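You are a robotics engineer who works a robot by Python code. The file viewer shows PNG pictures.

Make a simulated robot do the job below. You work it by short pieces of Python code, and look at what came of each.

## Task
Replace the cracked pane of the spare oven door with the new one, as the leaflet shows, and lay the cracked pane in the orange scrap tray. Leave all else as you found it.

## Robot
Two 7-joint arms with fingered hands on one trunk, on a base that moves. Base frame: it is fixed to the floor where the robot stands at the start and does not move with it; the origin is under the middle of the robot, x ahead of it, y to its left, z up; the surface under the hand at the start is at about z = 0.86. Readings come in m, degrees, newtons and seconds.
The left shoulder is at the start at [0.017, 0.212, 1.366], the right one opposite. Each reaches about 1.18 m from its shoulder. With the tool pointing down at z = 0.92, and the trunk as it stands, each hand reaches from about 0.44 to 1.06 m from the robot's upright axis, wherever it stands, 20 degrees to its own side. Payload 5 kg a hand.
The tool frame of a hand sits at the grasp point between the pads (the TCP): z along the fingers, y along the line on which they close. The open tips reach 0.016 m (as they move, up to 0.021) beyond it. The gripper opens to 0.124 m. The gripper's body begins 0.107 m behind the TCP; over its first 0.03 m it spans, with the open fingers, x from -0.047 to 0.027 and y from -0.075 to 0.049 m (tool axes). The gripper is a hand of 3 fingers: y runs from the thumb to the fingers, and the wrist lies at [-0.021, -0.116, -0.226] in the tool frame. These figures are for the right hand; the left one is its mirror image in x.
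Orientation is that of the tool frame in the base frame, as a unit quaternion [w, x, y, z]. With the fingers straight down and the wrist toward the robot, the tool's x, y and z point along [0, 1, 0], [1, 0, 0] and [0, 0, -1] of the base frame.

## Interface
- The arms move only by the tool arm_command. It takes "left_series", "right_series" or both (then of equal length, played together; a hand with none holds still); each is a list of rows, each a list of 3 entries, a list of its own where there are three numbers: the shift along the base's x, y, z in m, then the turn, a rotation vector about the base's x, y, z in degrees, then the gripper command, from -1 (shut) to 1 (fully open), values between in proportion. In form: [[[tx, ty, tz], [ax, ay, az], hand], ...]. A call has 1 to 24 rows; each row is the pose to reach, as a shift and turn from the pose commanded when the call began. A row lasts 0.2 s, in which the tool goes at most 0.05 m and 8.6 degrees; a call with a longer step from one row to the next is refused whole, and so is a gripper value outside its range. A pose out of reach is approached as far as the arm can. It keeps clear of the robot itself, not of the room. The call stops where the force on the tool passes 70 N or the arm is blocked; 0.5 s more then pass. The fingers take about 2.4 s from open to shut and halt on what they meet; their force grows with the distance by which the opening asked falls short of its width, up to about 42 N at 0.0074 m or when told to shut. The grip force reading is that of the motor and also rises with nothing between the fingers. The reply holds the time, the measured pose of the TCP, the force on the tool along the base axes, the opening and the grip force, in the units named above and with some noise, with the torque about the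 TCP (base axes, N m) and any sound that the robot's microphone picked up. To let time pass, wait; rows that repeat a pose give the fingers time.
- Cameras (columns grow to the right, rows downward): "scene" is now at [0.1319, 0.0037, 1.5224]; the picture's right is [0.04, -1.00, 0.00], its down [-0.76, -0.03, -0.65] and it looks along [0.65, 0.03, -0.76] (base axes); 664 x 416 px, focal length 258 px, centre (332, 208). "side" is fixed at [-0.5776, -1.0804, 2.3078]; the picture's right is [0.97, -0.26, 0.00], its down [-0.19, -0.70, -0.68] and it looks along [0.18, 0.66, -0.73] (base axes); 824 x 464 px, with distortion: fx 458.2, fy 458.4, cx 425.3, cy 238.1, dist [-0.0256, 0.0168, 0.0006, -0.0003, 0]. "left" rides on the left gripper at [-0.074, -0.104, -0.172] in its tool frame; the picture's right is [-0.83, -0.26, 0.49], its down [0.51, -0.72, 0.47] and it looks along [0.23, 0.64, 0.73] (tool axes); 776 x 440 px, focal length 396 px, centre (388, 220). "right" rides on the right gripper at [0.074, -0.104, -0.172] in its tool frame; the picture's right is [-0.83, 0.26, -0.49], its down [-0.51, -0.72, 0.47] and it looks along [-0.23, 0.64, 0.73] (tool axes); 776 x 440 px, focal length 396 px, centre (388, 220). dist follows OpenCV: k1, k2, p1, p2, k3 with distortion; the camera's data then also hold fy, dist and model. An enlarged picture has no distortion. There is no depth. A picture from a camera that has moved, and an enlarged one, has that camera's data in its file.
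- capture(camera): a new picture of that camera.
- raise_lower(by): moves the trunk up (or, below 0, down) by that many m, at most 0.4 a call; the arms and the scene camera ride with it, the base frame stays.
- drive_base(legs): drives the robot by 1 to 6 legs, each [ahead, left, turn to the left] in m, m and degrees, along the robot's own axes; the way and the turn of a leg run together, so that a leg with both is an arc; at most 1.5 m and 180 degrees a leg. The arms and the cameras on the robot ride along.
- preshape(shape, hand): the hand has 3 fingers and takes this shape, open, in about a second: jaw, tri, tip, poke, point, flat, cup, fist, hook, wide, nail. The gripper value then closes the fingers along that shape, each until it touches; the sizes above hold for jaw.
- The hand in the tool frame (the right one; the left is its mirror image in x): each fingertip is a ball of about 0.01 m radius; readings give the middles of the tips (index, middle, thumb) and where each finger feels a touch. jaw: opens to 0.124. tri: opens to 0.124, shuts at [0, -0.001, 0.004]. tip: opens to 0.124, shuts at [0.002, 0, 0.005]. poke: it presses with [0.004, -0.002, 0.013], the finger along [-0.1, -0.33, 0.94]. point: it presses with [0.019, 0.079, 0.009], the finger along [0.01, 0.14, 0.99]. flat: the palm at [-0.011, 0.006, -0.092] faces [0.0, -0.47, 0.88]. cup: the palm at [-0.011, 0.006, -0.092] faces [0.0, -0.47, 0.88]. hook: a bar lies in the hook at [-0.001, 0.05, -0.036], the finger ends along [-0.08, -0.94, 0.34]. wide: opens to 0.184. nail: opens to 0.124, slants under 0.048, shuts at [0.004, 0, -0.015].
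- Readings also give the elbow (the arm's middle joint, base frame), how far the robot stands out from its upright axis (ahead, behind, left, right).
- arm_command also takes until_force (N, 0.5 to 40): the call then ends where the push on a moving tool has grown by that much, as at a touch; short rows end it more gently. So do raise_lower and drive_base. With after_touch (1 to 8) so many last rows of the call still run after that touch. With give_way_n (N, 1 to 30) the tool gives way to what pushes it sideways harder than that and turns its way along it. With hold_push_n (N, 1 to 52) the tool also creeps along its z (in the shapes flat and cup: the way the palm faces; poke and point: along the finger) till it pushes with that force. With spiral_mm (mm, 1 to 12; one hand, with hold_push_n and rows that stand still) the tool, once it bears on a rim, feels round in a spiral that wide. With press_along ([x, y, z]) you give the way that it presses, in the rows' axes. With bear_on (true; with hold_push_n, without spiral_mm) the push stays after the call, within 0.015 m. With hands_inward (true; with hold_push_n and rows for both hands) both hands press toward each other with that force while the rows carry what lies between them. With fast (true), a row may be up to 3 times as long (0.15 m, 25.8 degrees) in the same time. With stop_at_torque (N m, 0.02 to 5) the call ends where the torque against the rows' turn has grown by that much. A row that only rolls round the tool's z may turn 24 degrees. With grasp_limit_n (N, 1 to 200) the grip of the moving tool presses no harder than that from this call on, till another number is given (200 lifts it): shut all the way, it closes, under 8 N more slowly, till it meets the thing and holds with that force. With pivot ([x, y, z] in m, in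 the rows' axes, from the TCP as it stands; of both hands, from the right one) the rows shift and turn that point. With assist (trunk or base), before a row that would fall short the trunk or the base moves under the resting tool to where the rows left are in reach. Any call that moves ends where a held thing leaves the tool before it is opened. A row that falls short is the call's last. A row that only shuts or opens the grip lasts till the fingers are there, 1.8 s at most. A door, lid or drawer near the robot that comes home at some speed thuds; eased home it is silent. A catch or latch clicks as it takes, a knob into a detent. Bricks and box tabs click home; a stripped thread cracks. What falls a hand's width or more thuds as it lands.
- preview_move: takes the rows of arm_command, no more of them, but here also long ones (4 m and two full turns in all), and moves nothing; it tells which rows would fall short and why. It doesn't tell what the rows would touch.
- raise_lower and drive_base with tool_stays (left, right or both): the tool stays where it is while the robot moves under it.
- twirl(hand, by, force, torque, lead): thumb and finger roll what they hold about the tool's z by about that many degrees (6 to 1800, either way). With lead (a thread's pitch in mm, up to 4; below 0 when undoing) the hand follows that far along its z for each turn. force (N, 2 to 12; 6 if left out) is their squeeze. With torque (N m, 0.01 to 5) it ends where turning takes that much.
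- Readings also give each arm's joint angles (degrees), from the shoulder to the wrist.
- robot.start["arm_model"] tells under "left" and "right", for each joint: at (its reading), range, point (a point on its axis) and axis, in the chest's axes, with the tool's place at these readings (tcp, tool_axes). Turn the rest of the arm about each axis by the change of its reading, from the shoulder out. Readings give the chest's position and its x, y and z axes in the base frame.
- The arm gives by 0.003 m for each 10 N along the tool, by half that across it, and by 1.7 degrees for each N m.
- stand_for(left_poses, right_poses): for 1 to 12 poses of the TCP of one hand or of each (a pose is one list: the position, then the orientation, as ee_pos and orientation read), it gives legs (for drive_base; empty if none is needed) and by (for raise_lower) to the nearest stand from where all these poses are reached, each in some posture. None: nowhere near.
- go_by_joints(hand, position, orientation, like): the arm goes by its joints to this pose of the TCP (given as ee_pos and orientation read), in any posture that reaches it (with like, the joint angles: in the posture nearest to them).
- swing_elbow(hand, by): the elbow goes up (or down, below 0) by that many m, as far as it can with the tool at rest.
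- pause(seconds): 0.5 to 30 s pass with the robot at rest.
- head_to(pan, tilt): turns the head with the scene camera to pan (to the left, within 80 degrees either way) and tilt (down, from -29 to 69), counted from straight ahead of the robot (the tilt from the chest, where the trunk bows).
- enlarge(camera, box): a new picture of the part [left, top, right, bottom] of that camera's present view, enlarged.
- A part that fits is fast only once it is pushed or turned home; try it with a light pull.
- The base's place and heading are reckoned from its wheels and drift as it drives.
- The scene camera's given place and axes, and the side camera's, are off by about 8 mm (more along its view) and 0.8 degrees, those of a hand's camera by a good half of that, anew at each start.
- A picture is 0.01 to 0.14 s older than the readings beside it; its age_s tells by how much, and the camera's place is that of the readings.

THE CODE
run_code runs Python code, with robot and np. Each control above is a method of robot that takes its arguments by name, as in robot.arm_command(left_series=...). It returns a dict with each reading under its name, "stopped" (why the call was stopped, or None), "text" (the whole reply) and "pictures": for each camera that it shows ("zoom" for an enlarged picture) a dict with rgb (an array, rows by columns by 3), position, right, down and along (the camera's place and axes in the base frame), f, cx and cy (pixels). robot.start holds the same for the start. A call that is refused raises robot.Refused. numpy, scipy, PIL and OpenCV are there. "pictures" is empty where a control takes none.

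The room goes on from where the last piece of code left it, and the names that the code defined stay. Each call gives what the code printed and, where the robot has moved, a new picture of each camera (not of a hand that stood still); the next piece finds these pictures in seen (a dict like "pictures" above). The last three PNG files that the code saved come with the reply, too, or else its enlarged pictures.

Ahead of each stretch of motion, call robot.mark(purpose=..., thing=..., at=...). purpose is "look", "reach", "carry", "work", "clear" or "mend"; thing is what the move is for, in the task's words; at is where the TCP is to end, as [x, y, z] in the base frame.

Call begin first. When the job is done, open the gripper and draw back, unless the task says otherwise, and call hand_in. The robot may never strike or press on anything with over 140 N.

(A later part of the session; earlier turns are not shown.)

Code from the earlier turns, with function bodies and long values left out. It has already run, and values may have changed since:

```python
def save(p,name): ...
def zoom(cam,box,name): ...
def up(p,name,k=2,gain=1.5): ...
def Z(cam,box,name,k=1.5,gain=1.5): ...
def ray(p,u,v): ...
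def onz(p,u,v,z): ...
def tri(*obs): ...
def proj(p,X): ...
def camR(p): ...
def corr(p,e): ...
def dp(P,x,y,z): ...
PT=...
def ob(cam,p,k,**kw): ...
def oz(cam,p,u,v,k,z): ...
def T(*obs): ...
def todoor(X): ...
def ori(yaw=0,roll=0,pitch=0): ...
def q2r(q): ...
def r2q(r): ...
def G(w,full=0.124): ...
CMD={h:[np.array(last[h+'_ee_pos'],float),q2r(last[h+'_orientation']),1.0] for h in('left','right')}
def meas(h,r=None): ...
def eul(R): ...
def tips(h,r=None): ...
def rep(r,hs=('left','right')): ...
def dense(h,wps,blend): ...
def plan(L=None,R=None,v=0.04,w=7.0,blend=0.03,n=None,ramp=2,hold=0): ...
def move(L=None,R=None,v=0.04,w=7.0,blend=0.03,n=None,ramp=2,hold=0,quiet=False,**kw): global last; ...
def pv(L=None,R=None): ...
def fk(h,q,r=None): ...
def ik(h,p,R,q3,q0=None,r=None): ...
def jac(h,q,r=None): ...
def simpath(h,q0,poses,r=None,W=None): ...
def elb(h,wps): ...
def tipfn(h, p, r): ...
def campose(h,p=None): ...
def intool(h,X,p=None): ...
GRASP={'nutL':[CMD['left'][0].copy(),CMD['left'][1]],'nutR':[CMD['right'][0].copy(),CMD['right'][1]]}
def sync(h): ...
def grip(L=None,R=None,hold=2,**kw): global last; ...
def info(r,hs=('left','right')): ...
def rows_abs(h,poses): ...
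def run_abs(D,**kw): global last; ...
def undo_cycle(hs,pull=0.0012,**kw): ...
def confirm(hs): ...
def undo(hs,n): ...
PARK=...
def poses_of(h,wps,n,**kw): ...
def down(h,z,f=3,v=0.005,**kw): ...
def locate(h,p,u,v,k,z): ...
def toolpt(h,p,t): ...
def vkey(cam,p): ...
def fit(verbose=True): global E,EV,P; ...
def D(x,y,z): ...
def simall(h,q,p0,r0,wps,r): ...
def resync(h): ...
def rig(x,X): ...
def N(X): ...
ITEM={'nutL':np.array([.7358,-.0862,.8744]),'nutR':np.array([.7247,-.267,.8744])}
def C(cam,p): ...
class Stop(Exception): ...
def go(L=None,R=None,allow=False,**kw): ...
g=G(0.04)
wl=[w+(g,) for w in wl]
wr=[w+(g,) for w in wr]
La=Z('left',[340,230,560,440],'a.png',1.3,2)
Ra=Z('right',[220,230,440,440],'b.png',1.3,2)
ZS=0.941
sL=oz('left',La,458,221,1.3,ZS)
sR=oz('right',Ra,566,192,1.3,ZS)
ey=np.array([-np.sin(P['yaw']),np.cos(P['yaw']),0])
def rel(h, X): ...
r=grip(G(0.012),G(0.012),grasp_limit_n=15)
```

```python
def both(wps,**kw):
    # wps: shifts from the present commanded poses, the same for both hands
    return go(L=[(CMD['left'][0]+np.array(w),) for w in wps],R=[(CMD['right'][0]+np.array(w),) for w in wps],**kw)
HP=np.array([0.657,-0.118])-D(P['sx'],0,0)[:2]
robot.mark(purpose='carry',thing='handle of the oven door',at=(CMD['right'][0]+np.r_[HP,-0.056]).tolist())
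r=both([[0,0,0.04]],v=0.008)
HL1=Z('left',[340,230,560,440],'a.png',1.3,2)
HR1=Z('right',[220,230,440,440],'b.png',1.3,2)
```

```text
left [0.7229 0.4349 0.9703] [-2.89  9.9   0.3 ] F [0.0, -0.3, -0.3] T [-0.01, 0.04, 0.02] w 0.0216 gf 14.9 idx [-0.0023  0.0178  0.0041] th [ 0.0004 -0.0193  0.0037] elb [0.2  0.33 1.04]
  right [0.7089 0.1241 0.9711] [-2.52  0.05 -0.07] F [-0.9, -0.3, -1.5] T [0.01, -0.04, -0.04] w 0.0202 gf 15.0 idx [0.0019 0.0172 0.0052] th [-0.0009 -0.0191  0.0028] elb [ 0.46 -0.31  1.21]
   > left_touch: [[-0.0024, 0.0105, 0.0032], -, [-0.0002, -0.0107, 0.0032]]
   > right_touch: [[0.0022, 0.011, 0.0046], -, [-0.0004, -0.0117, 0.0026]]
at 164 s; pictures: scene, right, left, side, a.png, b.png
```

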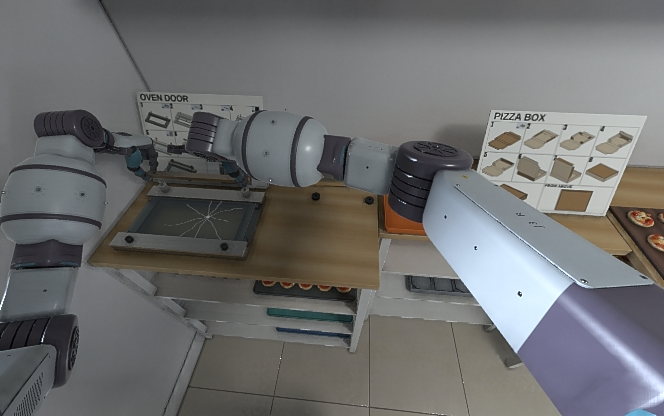

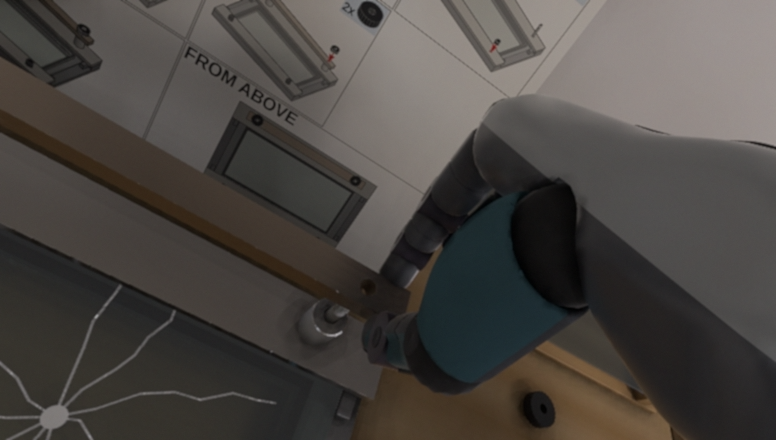

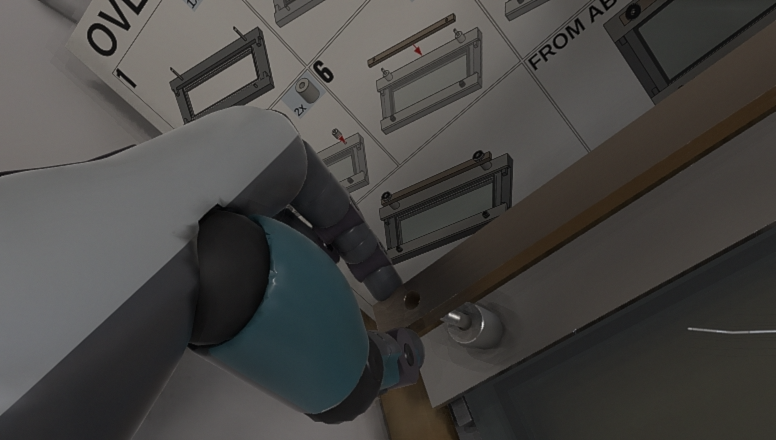

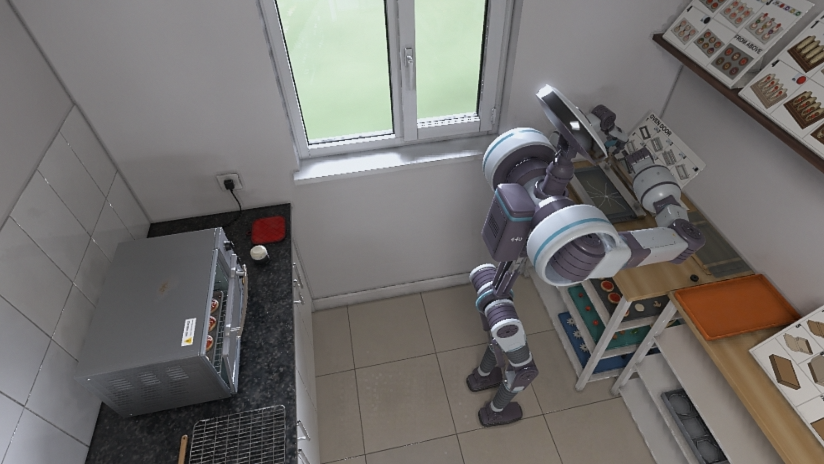

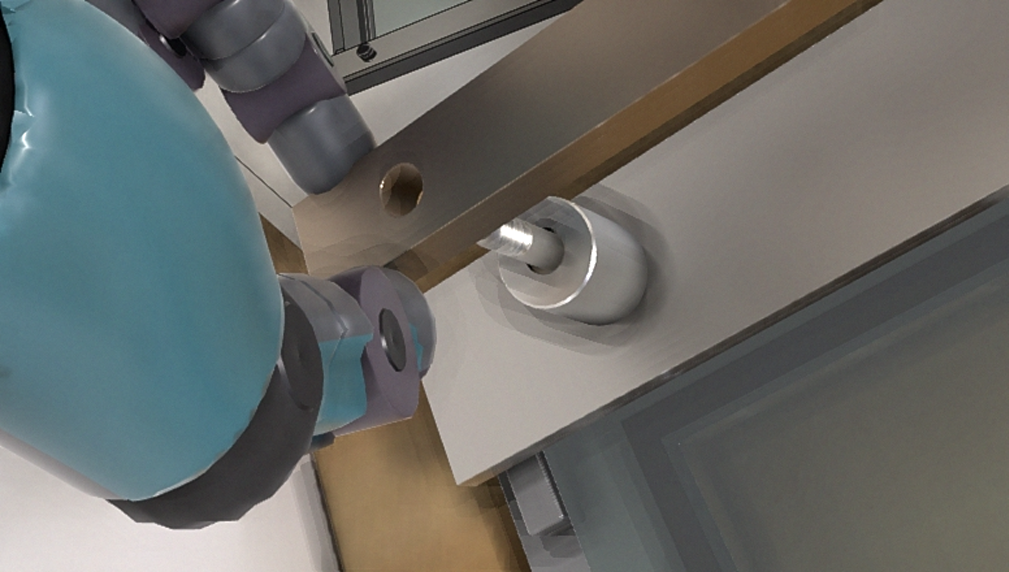

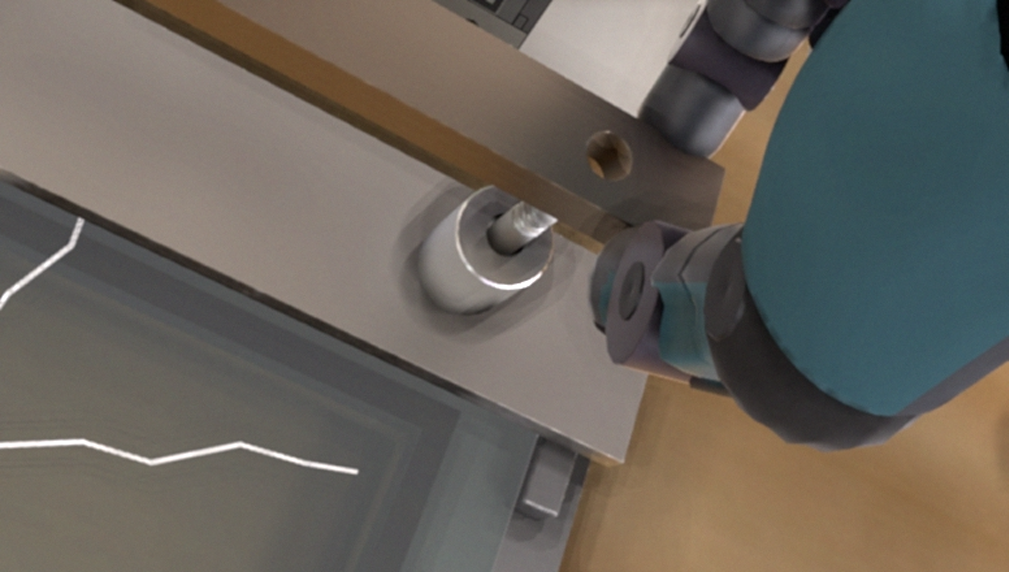

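```python
def down2(dz,f=3,v=0.004,hs=('left','right'),**kw):
    n=max(2,int(np.ceil(dz/v))); p0={h:CMD[h][0].copy() for h in hs}; R_={h:CMD[h][1] for h in hs}
    r=run_abs({h:[(CMD[h][0]-[0,0,dz*(i+1)/n],CMD[h][1],CMD[h][2]) for i in range(n)] for h in hs},until_force=f,**kw)
    if r['stopped']:
        for h in hs: CMD[h][0]=np.r_[p0[h][:2],(meas(h)[0][2]+campose(h)[0][2])/2]; CMD[h][1]=R_[h]
    print('down:',(r['stopped'] or 'no touch')[:75]); info(dict(r,stopped=None,text='\n'.join(l for l in r['text'].split('\n') if not l.startswith('stopped'))),hs); return r
r=both([[HP[0]*0.1,HP[1]*0.1,0.012],[HP[0],HP[1],0.008],[HP[0],HP[1],-0.086]],v=[0.025,0.04,0.025],blend=[0.02,0.04])
r=down2(0.012,f=2.5)
print(CMD['left'][0],CMD['right'][0])
```

```text
left [0.6629 0.038  0.8849] [-2.84 10.06  0.17] F [-0.1, -0.9, -1.7] T [0.03, 0.07, 0.04] w 0.0216 gf 15.2 idx [-0.0023  0.0178  0.0041] th [ 0.0004 -0.0193  0.0037] elb [0.17 0.17 0.94]
  right [ 0.6503 -0.2746  0.8858] [-2.49 -0.04  0.04] F [0.2, 0.7, -0.9] T [0.01, -0.01, -0.02] w 0.0202 gf 15.4 idx [0.0019 0.0172 0.0052] th [-0.0009 -0.0191  0.0028] elb [ 0.35 -0.69  1.19]
   > left_touch: [[-0.0018, 0.0107, 0.004], -, [-0.0005, -0.0107, 0.0023]]
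   > right_touch: [[0.0026, 0.0105, 0.0048], -, [-0.0005, -0.0113, 0.0029]]
down: stopped in row 3 (left hand): the force on the tool changed by as much as w
  left [0.6626 0.0384 0.8763] [-2.69 10.05  0.02] F [0.7, -0.5, 0.6] T [0.01, -0.01, 0.01] w 0.0216 gf 14.5 idx [-0.0023  0.0178  0.0041] th [ 0.0004 -0.0193  0.0037] elb [0.17 0.17 0.94]
  right [ 0.6488 -0.2736  0.8754] [-2.45  0.01  0.02] F [0.7, 0.6, 0.0] T [0.0, -0.05, -0.04] w 0.0204 gf 14.7 idx [0.0019 0.0172 0.0052] th [-0.0003 -0.0196  0.0026] elb [ 0.35 -0.69  1.18]
   > left_touch: [[-0.0028, 0.0119, 0.0049], -, [0.0007, -0.0114, 0.003]]
   > right_touch: [[0.0029, 0.0099, 0.0053], -, [0.0001, -0.011, 0.0026]]
[0.6633 0.0376 0.8767] [ 0.6497 -0.2734  0.876 ]
at 170 s; pictures: scene, right, left, side
```

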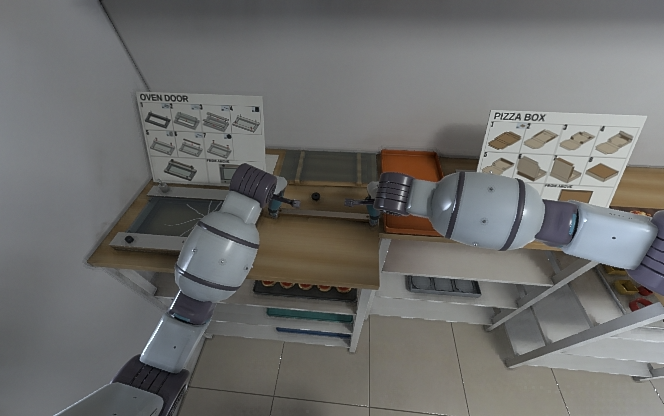

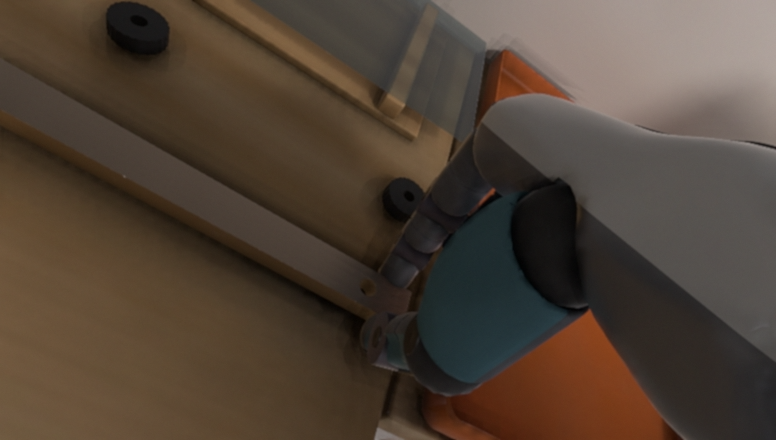

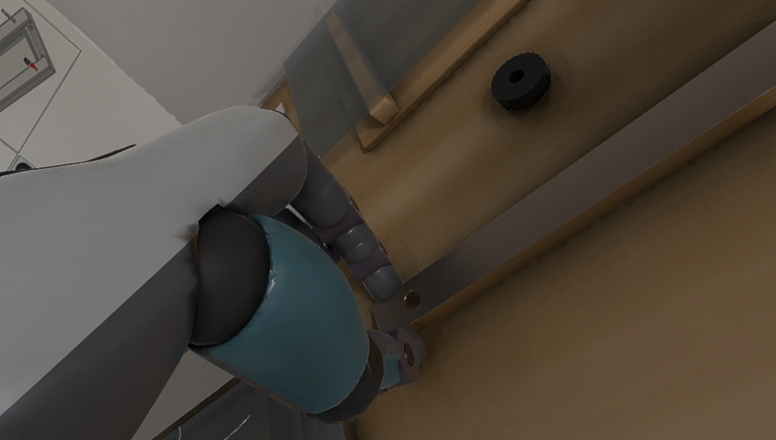

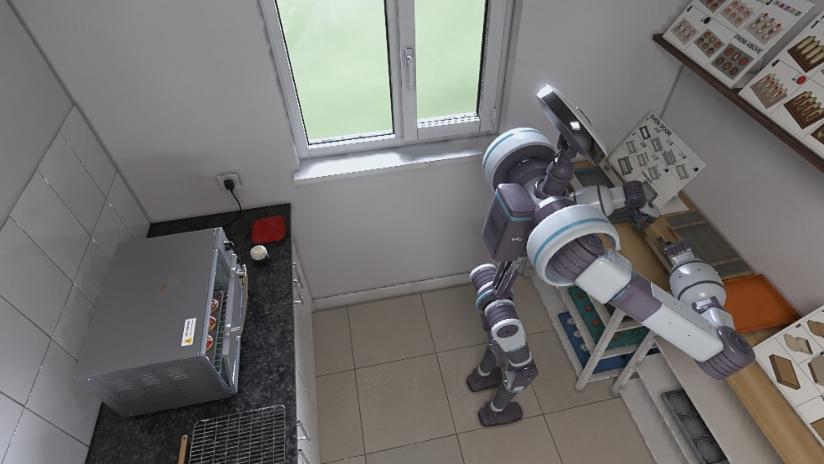

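```python
PARKED={'handle':{h:[CMD[h][0].copy(),CMD[h][1]] for h in CMD}}
robot.mark(purpose='clear',thing='handle of the oven door',at=CMD['right'][0].tolist())
r=grip(G(0.038),G(0.038),hold=0); info(r)
PK_HL=robot.enlarge(camera='left',box=[340,230,560,440])['pictures']['zoom']; PK_HR=robot.enlarge(camera='right',box=[220,230,440,440])['pictures']['zoom']
STUD={'left':np.array([0.7225,0.4203]),'right':np.array([0.7102,0.1382])}
pl,pr=CMD['left'][0],CMD['right'][0]; g=G(0.042)
wl=[(pl+[0,0,0.10],ori(0,8),g),(np.r_[STUD['left'],0.985],ori(8),g),(np.r_[STUD['left'],0.945],ori(8),g)]
wr=[(pr+[0,0,0.10],ori(0),g),(np.r_[STUD['right'],0.985],ori(8),g),(np.r_[STUD['right'],0.945],ori(8),g)]
elb('left',wl)
```

```text
left [0.6626 0.0383 0.8769] [-2.71 10.05 -0.06] F [-0.12, -0.14, 0.65] T [0.0, -0.03, 0.01] w 0.0388 gf 0.0 idx [-0.0003  0.0304  0.0049] th [ 0.0002 -0.0304  0.0025] elb [0.16 0.18 0.93]
  right [ 0.6486 -0.2737  0.8758] [-2.38  0.02  0.04] F [-0.19, -0.03, -0.23] T [0.0, 0.01, 0.0] w 0.0369 gf 0.2 idx [0.0005 0.0278 0.005 ] th [-0.0005 -0.0307  0.0045] elb [ 0.35 -0.69  1.18]
   > left_touch: [[-0.0049, 0.0326, 0.0164], -, -]
   left [ 27.  18. -15. 112.   5. -90.  14.] elbow [0.185 0.171 0.943] wrist [0.547 0.026 1.153]
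   left [ 31.  18. -14. 115.   7. -96.  14.] elbow [0.21  0.169 0.953] wrist [0.547 0.027 1.203]
   left [ 30.  27.   2. 105.  21. -88.   6.] elbow [0.195 0.251 0.982] wrist [0.576 0.226 1.207]
   left [ 35.  35.  12.  85.  32. -81.  -5.] elbow [0.214 0.312 1.035] wrist [0.605 0.425 1.211]
   left [ 34.  35.  12.  84.  32. -79.  -6.] elbow [0.209 0.308 1.029] wrist [0.605 0.425 1.191]
   left [ 33.  34.  12.  83.  32. -77.  -6.] elbow [0.205 0.304 1.024] wrist [0.605 0.425 1.171]
at 171 s; pictures: scene, right, left, side, 193_zoom.png, 194_zoom.png
```

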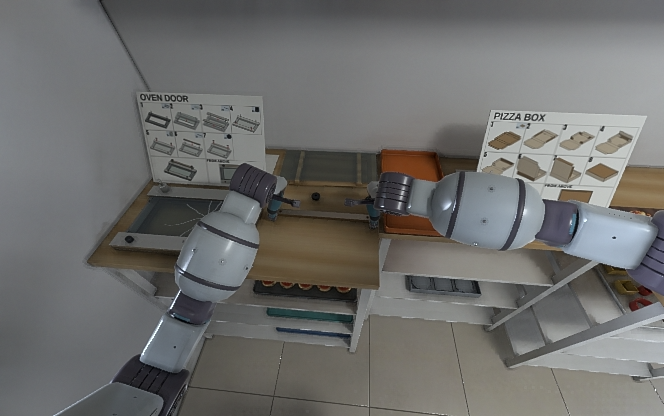

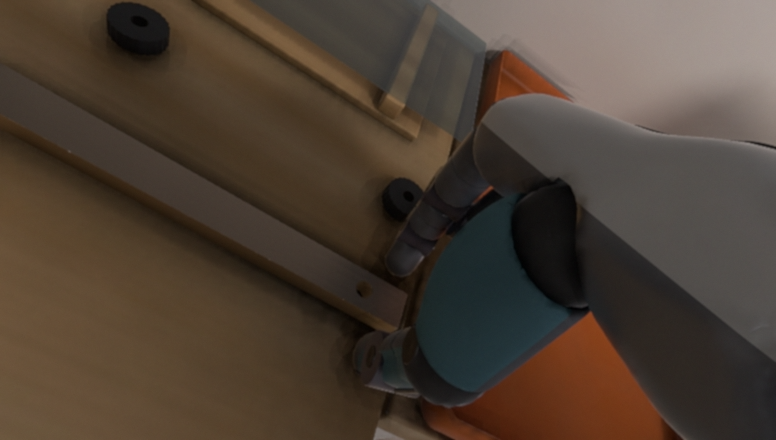

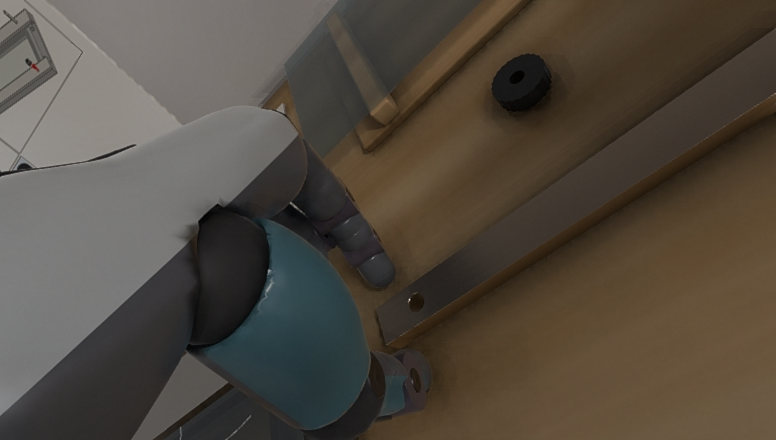

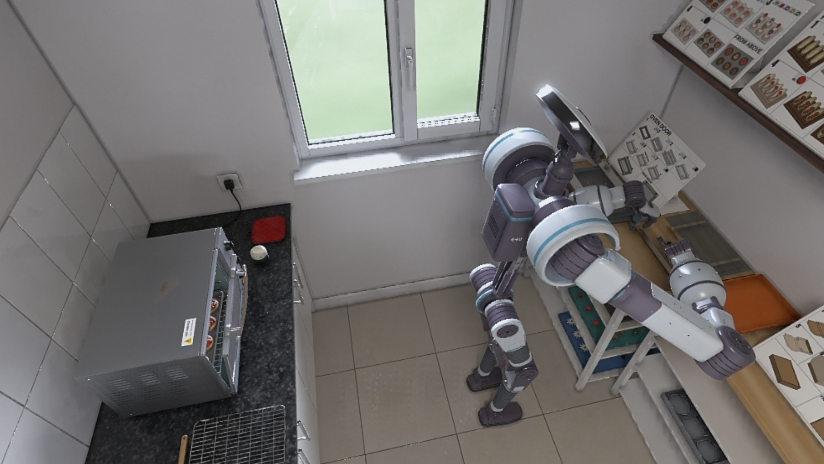

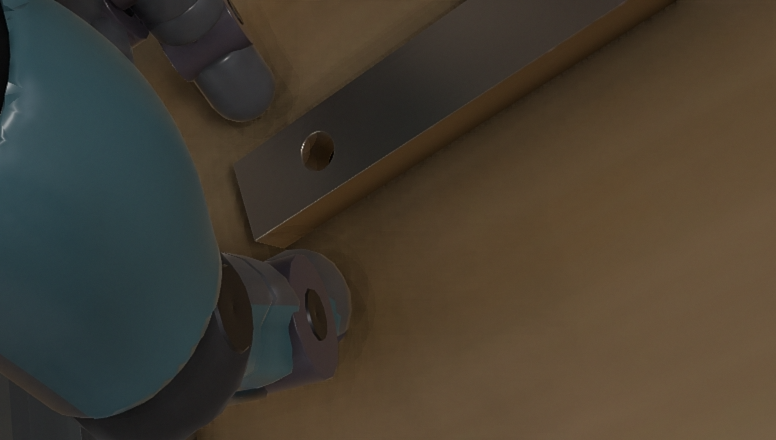

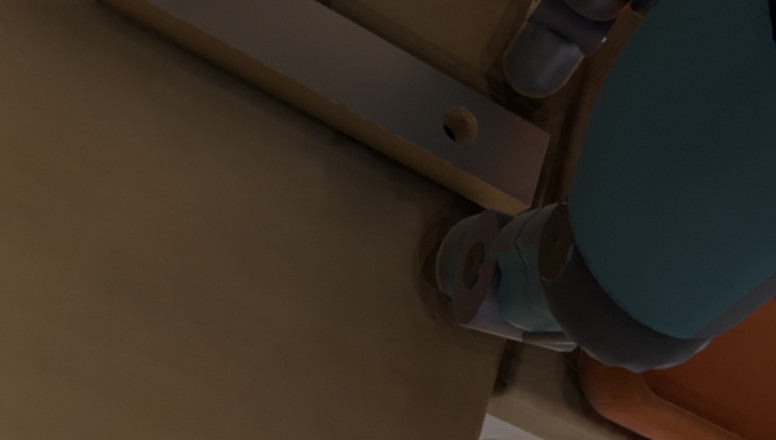

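```python
ITEM['hL']=oz('left',PK_HL,317,150,1,0.871); ITEM['hR']=oz('right',PK_HR,460,124,1,0.871); print(ITEM, np.linalg.norm(ITEM['hL']-ITEM['hR']))
def goe(**kw):
    # empty-handed move: a false 'held thing left' stop (fingertip had touched the table) is simply resumed
    r=go(allow=True,**kw)
    if r['stopped'] and 'held thing left' in r['stopped']: r=go(**kw)
    elif r['stopped']: raise Stop(r['stopped'])
    return r
robot.mark(purpose='reach',thing='the two spacers',at=np.r_[STUD['right'],0.913].tolist())
wl[-1]=(np.r_[STUD['left'],0.935],ori(8),g); wr[-1]=(np.r_[STUD['right'],0.935],ori(8),g)
r=goe(L=wl,R=wr,v=[0.035,0.045,0.025],blend=[0.05,0.025])
La=Z('left',[340,250,520,420],'a.png',1.3,2)
Ra=Z('right',[270,240,450,410],'b.png',1.3,2)
```

```text
{'nutL': array([ 0.7358, -0.0862,  0.8744]), 'nutR': array([ 0.7247, -0.267 ,  0.8744]), 'hL': array([0.6632, 0.0229, 0.871 ]), 'hR': array([ 0.6484, -0.2573,  0.871 ])} 0.28059059143171566
  left [0.7227 0.4215 0.9338] [ 7.77 -0.09  0.13] F [0.0, 0.7, 1.1] T [0.0, 0.01, -0.03] w 0.0441 gf 0.1 idx [-0.002   0.0306  0.005 ] th [-0.0001 -0.0305  0.0028] elb [0.2  0.31 1.02]
  right [0.7087 0.1391 0.9359] [ 7.96  0.15 -0.07] F [-0.2, 0.5, 0.4] T [0.0, -0.01, -0.02] w 0.0394 gf 0.0 idx [0.001  0.0304 0.0047] th [ 0.0004 -0.0306  0.004 ] elb [ 0.46 -0.32  1.19]
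at 175 s; pictures: scene, right, left, side, a.png, b.png
```

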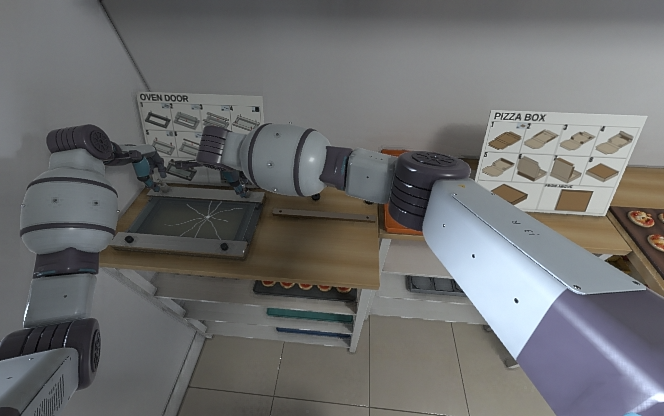

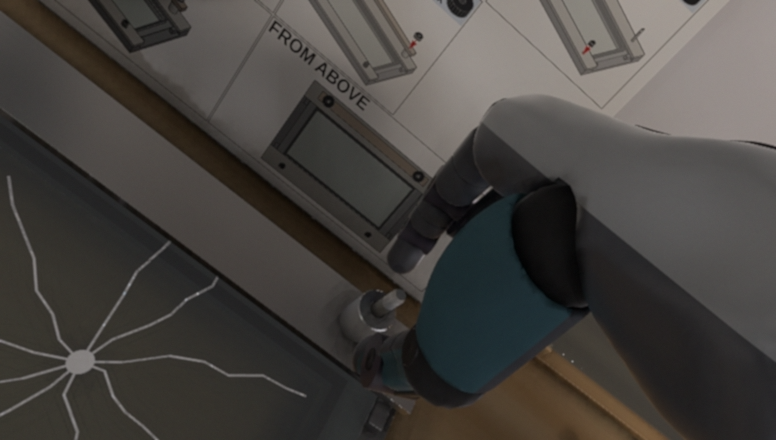

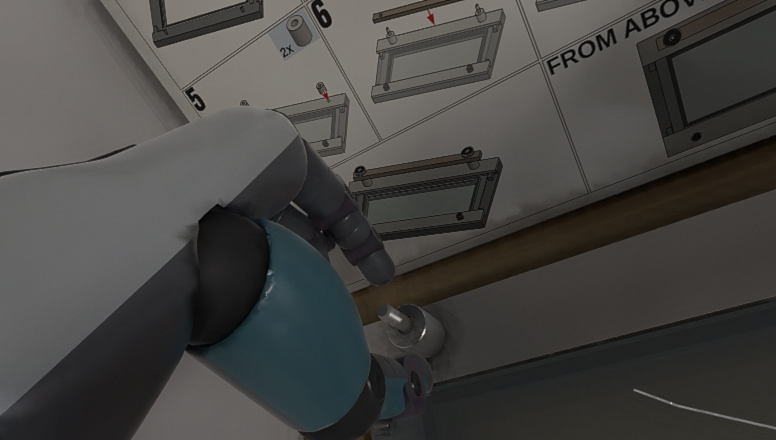

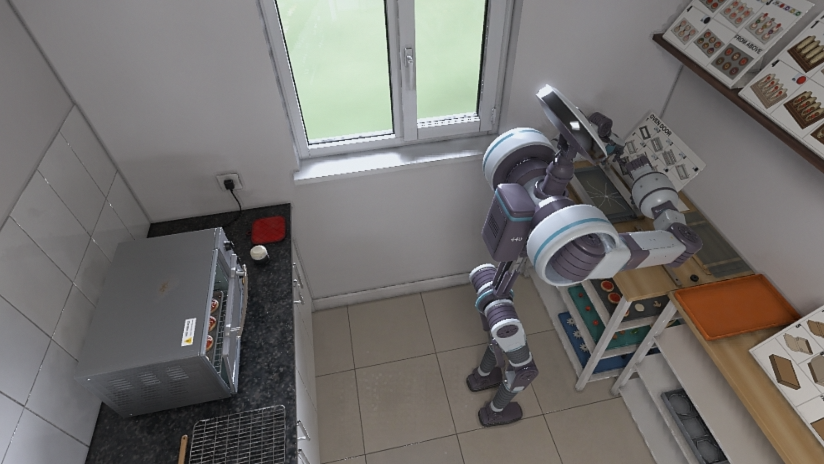

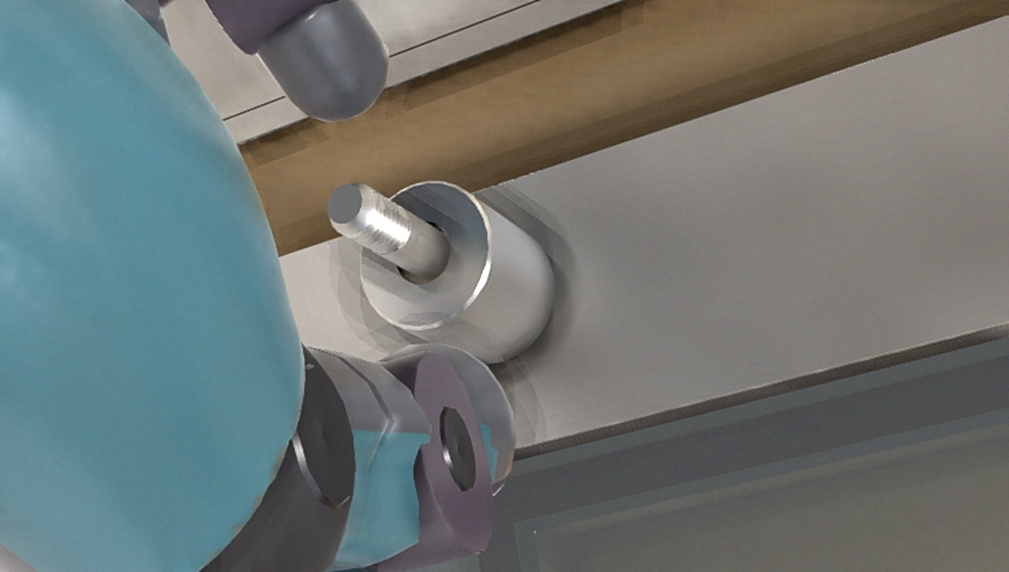

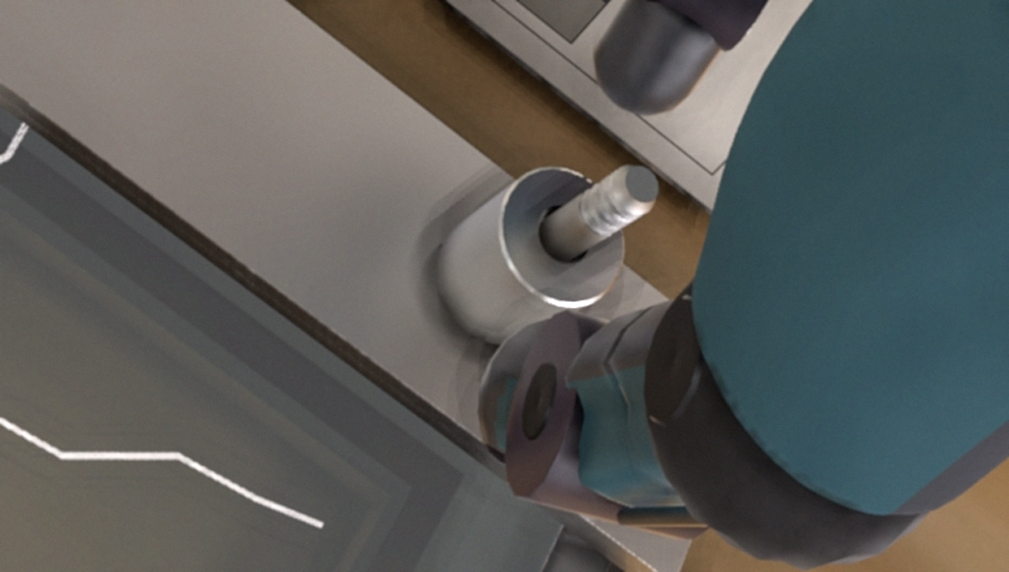

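```python
PC={'left':np.array([-0.0008,-0.0003,0]),'right':np.array([0.0008,-0.0005,0])}
def aim(h,X,z,R=None):
    R=R or CMD[h][1]
    return np.r_[(rel(h,X)-R.apply(PC[h]))[:2],z]
sL=oz('left',La,346,204,1.3,ZS); sR=oz('right',Ra,643,185,1.3,ZS); cL=oz('left',La,425,256,1.3,.916); cR=oz('right',Ra,563,238,1.3,.916)
print(sL,cL,sR,cR,'dia',np.linalg.norm(oz('right',Ra,545,168,1.3,.916)-oz('right',Ra,580,307,1.3,.916)))
tl,tr=aim('left',(sL+cL)/2,0.913),aim('right',(sR+cR)/2,0.913); print(tl,tr)
r=go(L=[(tl,None,G(0.036))],R=[(tr,None,G(0.036))],v=0.012)
r=grip(G(0.014),G(0.014),grasp_limit_n=10); info(r)
GRASP['sp']={h:[CMD[h][0].copy(),CMD[h][1]] for h in CMD}
SL0=Z('left',[330,240,490,400],'a.png',1,2); SR0=Z('right',[300,230,460,390],'b.png',1,2)
```

```text
[0.723  0.4199 0.941 ] [0.722  0.4199 0.916 ] [0.7095 0.1387 0.941 ] [0.7086 0.139  0.916 ] dia 0.023994374340665803
[0.7225 0.4196 0.913 ] [0.7112 0.1372 0.913 ]
  left [0.7217 0.4195 0.9116] [ 7.81 -0.12  0.11] F [0.5, -0.7, -0.1] T [0.01, 0.04, 0.0] w 0.0368 gf 0.1 idx [-0.0016  0.0277  0.0054] th [ 0.0006 -0.0255  0.003 ] elb [0.2  0.3  1.02]
  right [0.7106 0.1375 0.9131] [ 8.01  0.18 -0.1 ] F [-0.5, -0.7, -0.1] T [-0.01, -0.02, -0.02] w 0.0366 gf 0.1 idx [0.0007 0.0284 0.0045] th [ 0.0002 -0.0288  0.0042] elb [ 0.45 -0.32  1.19]
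  left [0.7214 0.4197 0.9112] [ 7.81 -0.12  0.1 ] F [-0.27, 0.13, 0.0] T [0.0, 0.0, -0.01] w 0.0197 gf 9.5 idx [-0.0026  0.0181  0.0055] th [ 0.0016 -0.0199  0.0032] elb [0.2  0.3  1.02]
  right [0.7105 0.1374 0.9128] [ 8.01  0.17 -0.09] F [-0.27, -0.16, -0.03] T [0.01, -0.03, 0.0] w 0.0192 gf 9.5 idx [0.0025 0.0175 0.0052] th [ 0.     -0.0205  0.0029] elb [ 0.45 -0.32  1.19]
   > left_touch: [[-0.0029, 0.0105, 0.0046], -, [0.001, -0.0114, 0.0032]]
   > right_touch: [[0.0007, 0.0115, 0.0048], -, [0.0025, -0.011, 0.0027]]
at 178 s; pictures: scene, right, left, side, a.png, b.png
```

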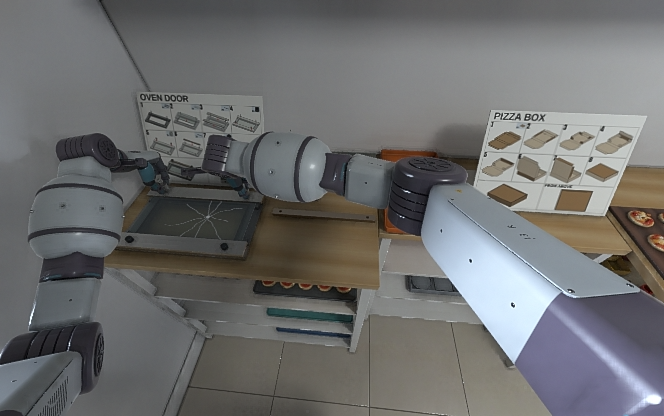

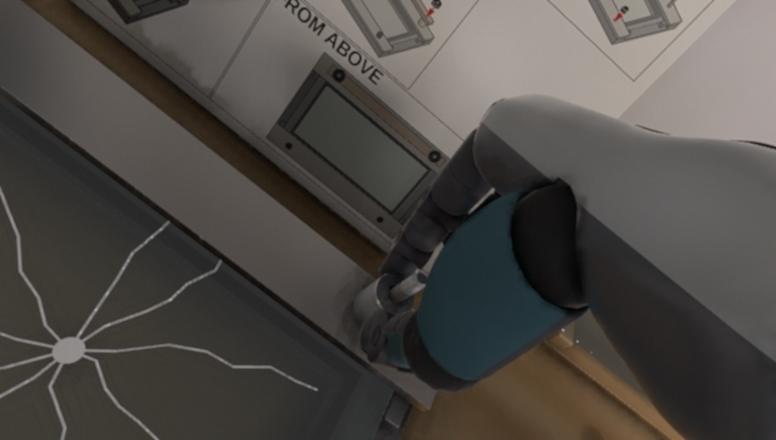

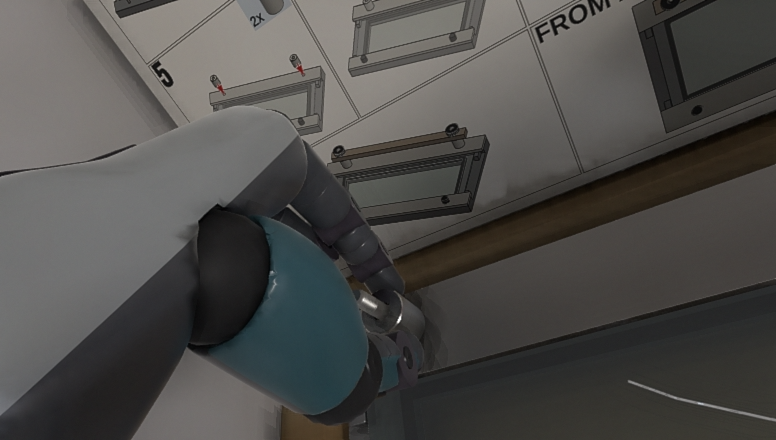

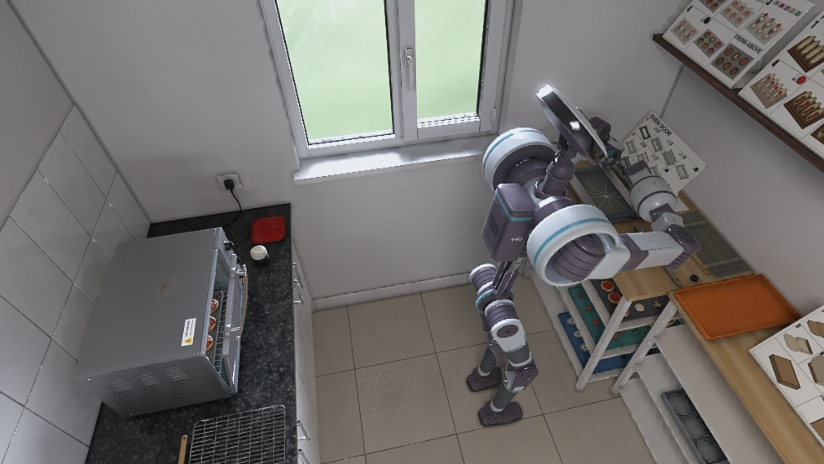

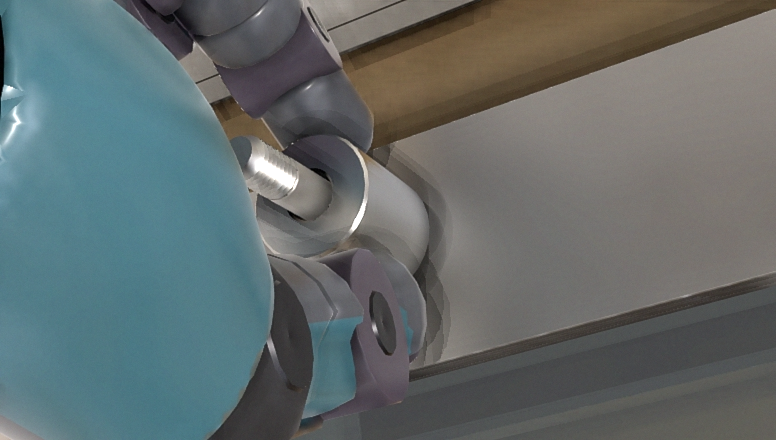

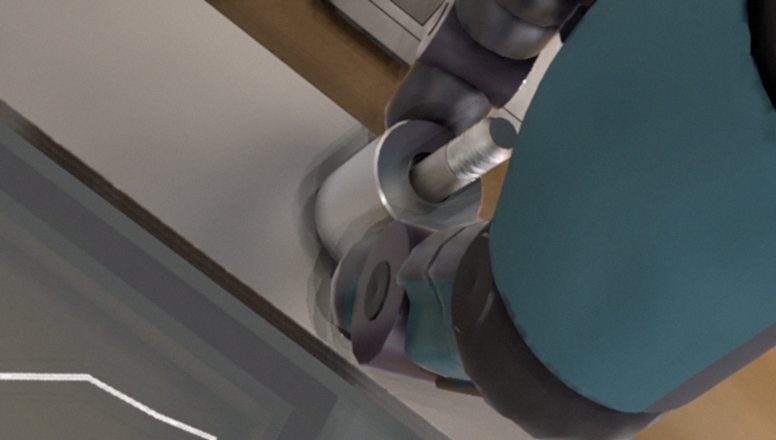

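```python
robot.mark(purpose='carry',thing='the two spacers',at=PARK['spR']+[0.884])
r=both([[0,0,0.066]],v=0.012)
SL1=robot.enlarge(camera='left',box=[330,240,490,400])['pictures']['zoom']; SR1=robot.enlarge(camera='right',box=[300,230,460,390])['pictures']['zoom']
pl,pr=CMD['left'][0],CMD['right'][0]
wl=[(pl+[0,-0.04,0.012],ori(6)),(PARK['spL']+[0.985],ori(-15)),(PARK['spL']+[0.892],ori(-15))]
wr=[(pr+[0,-0.035,0.012],ori(9)),(PARK['spR']+[0.985],ori(15)),(PARK['spR']+[0.892],ori(15))]
r=go(L=wl,R=wr,v=[0.03,0.043,0.028],blend=[0.02,0.04])
r=down2(0.012,f=2.5)
up(SL1,'a.png',1,2);up(SR1,'b.png',1,2)
```

```text
left [0.7219 0.4195 0.9783] [7.89 0.05 0.09] F [-0.7, 0.0, -0.1] T [-0.01, 0.04, -0.01] w 0.0198 gf 10.1 idx [-0.0026  0.0181  0.0055] th [-0.0002 -0.0201  0.0034] elb [0.22 0.31 1.03]
  right [0.7088 0.1376 0.9789] [ 7.94  0.15 -0.02] F [-0.2, -0.1, 0.2] T [0.02, 0.01, 0.01] w 0.0192 gf 10.6 idx [0.0025 0.0175 0.0052] th [ 0.     -0.0205  0.0029] elb [ 0.47 -0.32  1.21]
   > left_touch: [[-0.0033, 0.0112, 0.0048], -, [0.0008, -0.0116, 0.0028]]
   > right_touch: [[0.0007, 0.0111, 0.0042], -, [0.0015, -0.0117, 0.0033]]
  left [ 0.7353 -0.0343  0.8918] [-15.16   0.05   0.04] F [0.5, 0.1, -0.6] T [-0.02, 0.03, 0.01] w 0.0197 gf 10.5 idx [-0.0026  0.0181  0.0055] th [-0.0012 -0.0195  0.0026] elb [0.24 0.14 0.96]
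  right [ 0.7256 -0.2155  0.8937] [14.98 -0.08 -0.03] F [-0.4, 0.2, -0.1] T [-0.05, 0.05, -0.01] w 0.0192 gf 10.3 idx [0.0025 0.0175 0.0052] th [ 0.     -0.0205  0.0029] elb [ 0.39 -0.64  1.19]
   > left_touch: [[-0.0027, 0.0106, 0.0048], -, [0.0002, -0.0114, 0.0027]]
   > right_touch: [[0.001, 0.0109, 0.0052], -, [0.0024, -0.0117, 0.0026]]
down: no touch
  left [ 0.735  -0.033   0.8795] [-15.12   0.05   0.12] F [0.5, 0.3, -0.1] T [0.02, -0.01, -0.01] w 0.0197 gf 10.4 idx [-0.0026  0.0181  0.0055] th [-0.0012 -0.0195  0.0026] elb [0.23 0.14 0.96]
  right [ 0.7264 -0.2146  0.8803] [15.   -0.02 -0.02] F [0.4, -0.2, -0.3] T [0.01, 0.0, -0.01] w 0.0192 gf 10.3 idx [0.0025 0.0175 0.0052] th [ 0.     -0.0205  0.0029] elb [ 0.39 -0.64  1.18]
   > left_touch: [[-0.003, 0.0116, 0.0048], -, [0.0002, -0.0108, 0.0032]]
   > right_touch: [[0.0013, 0.0108, 0.0045], -, [0.0027, -0.0127, 0.0031]]
at 185 s; pictures: scene, right, left, side, a.png, b.png
```

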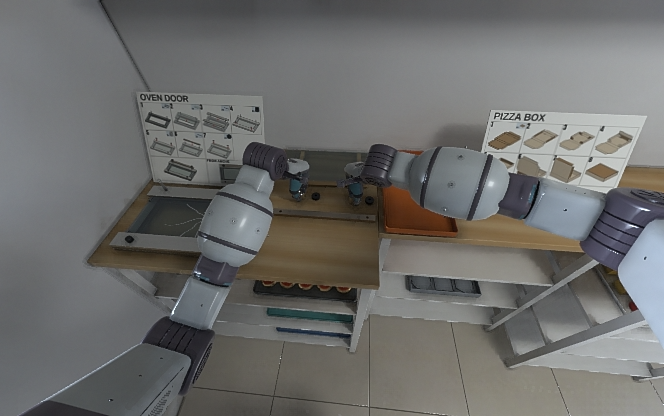

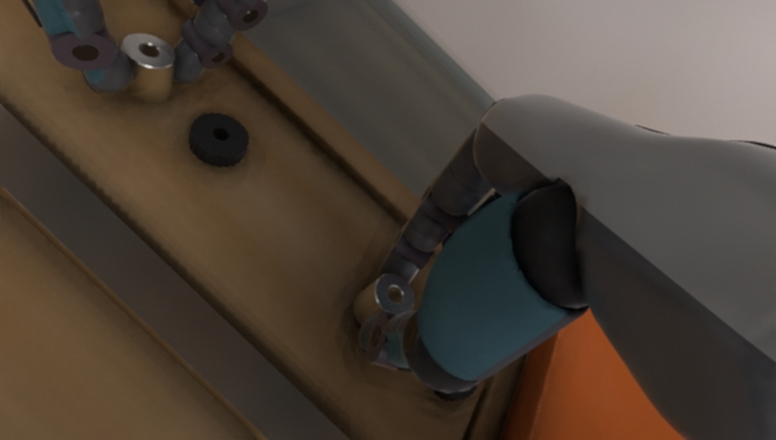

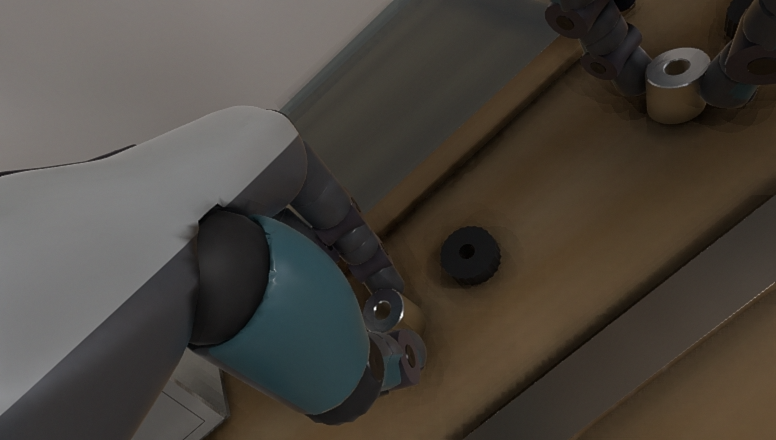

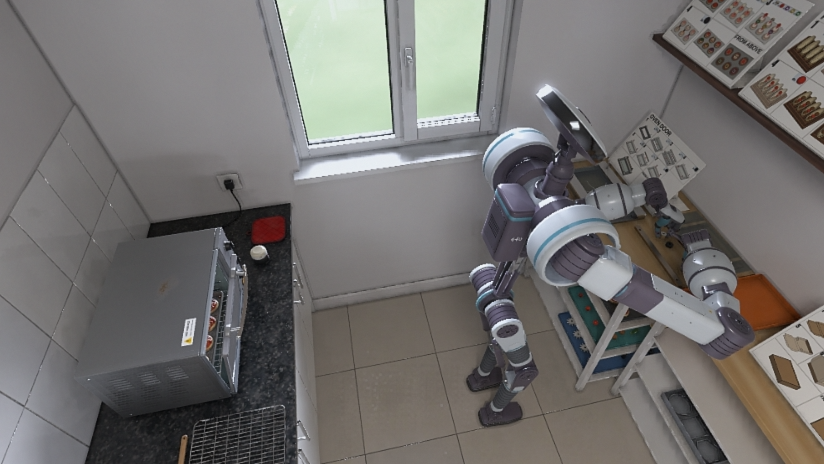

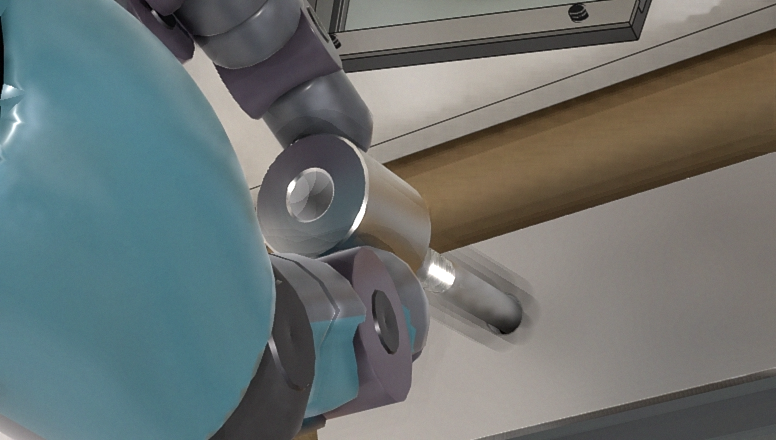

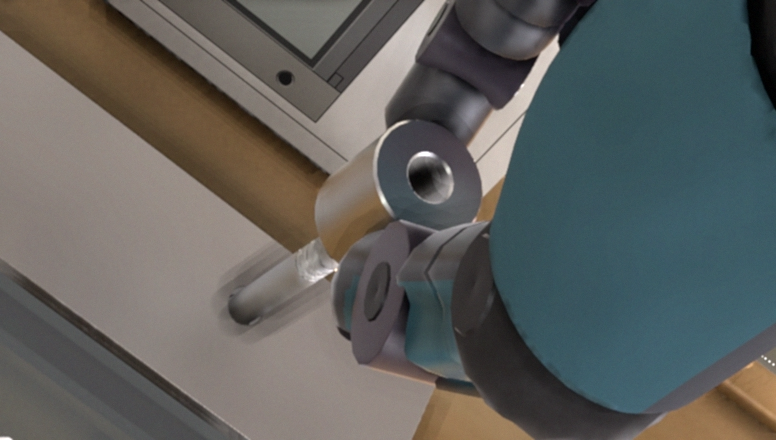

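```python
A=Z('left',[600,0,776,140],'a.png',1.3,2.5); B=Z('right',[90,10,270,180],'b.png',1.3,2.5)
A2=Z('left',[340,210,520,360],'c.png',1.3,2.5)
B2=robot.enlarge(camera='right',box=[300,230,460,390])['pictures']['zoom']
```

```text
at 185 s; pictures: a.png, b.png, c.png
```

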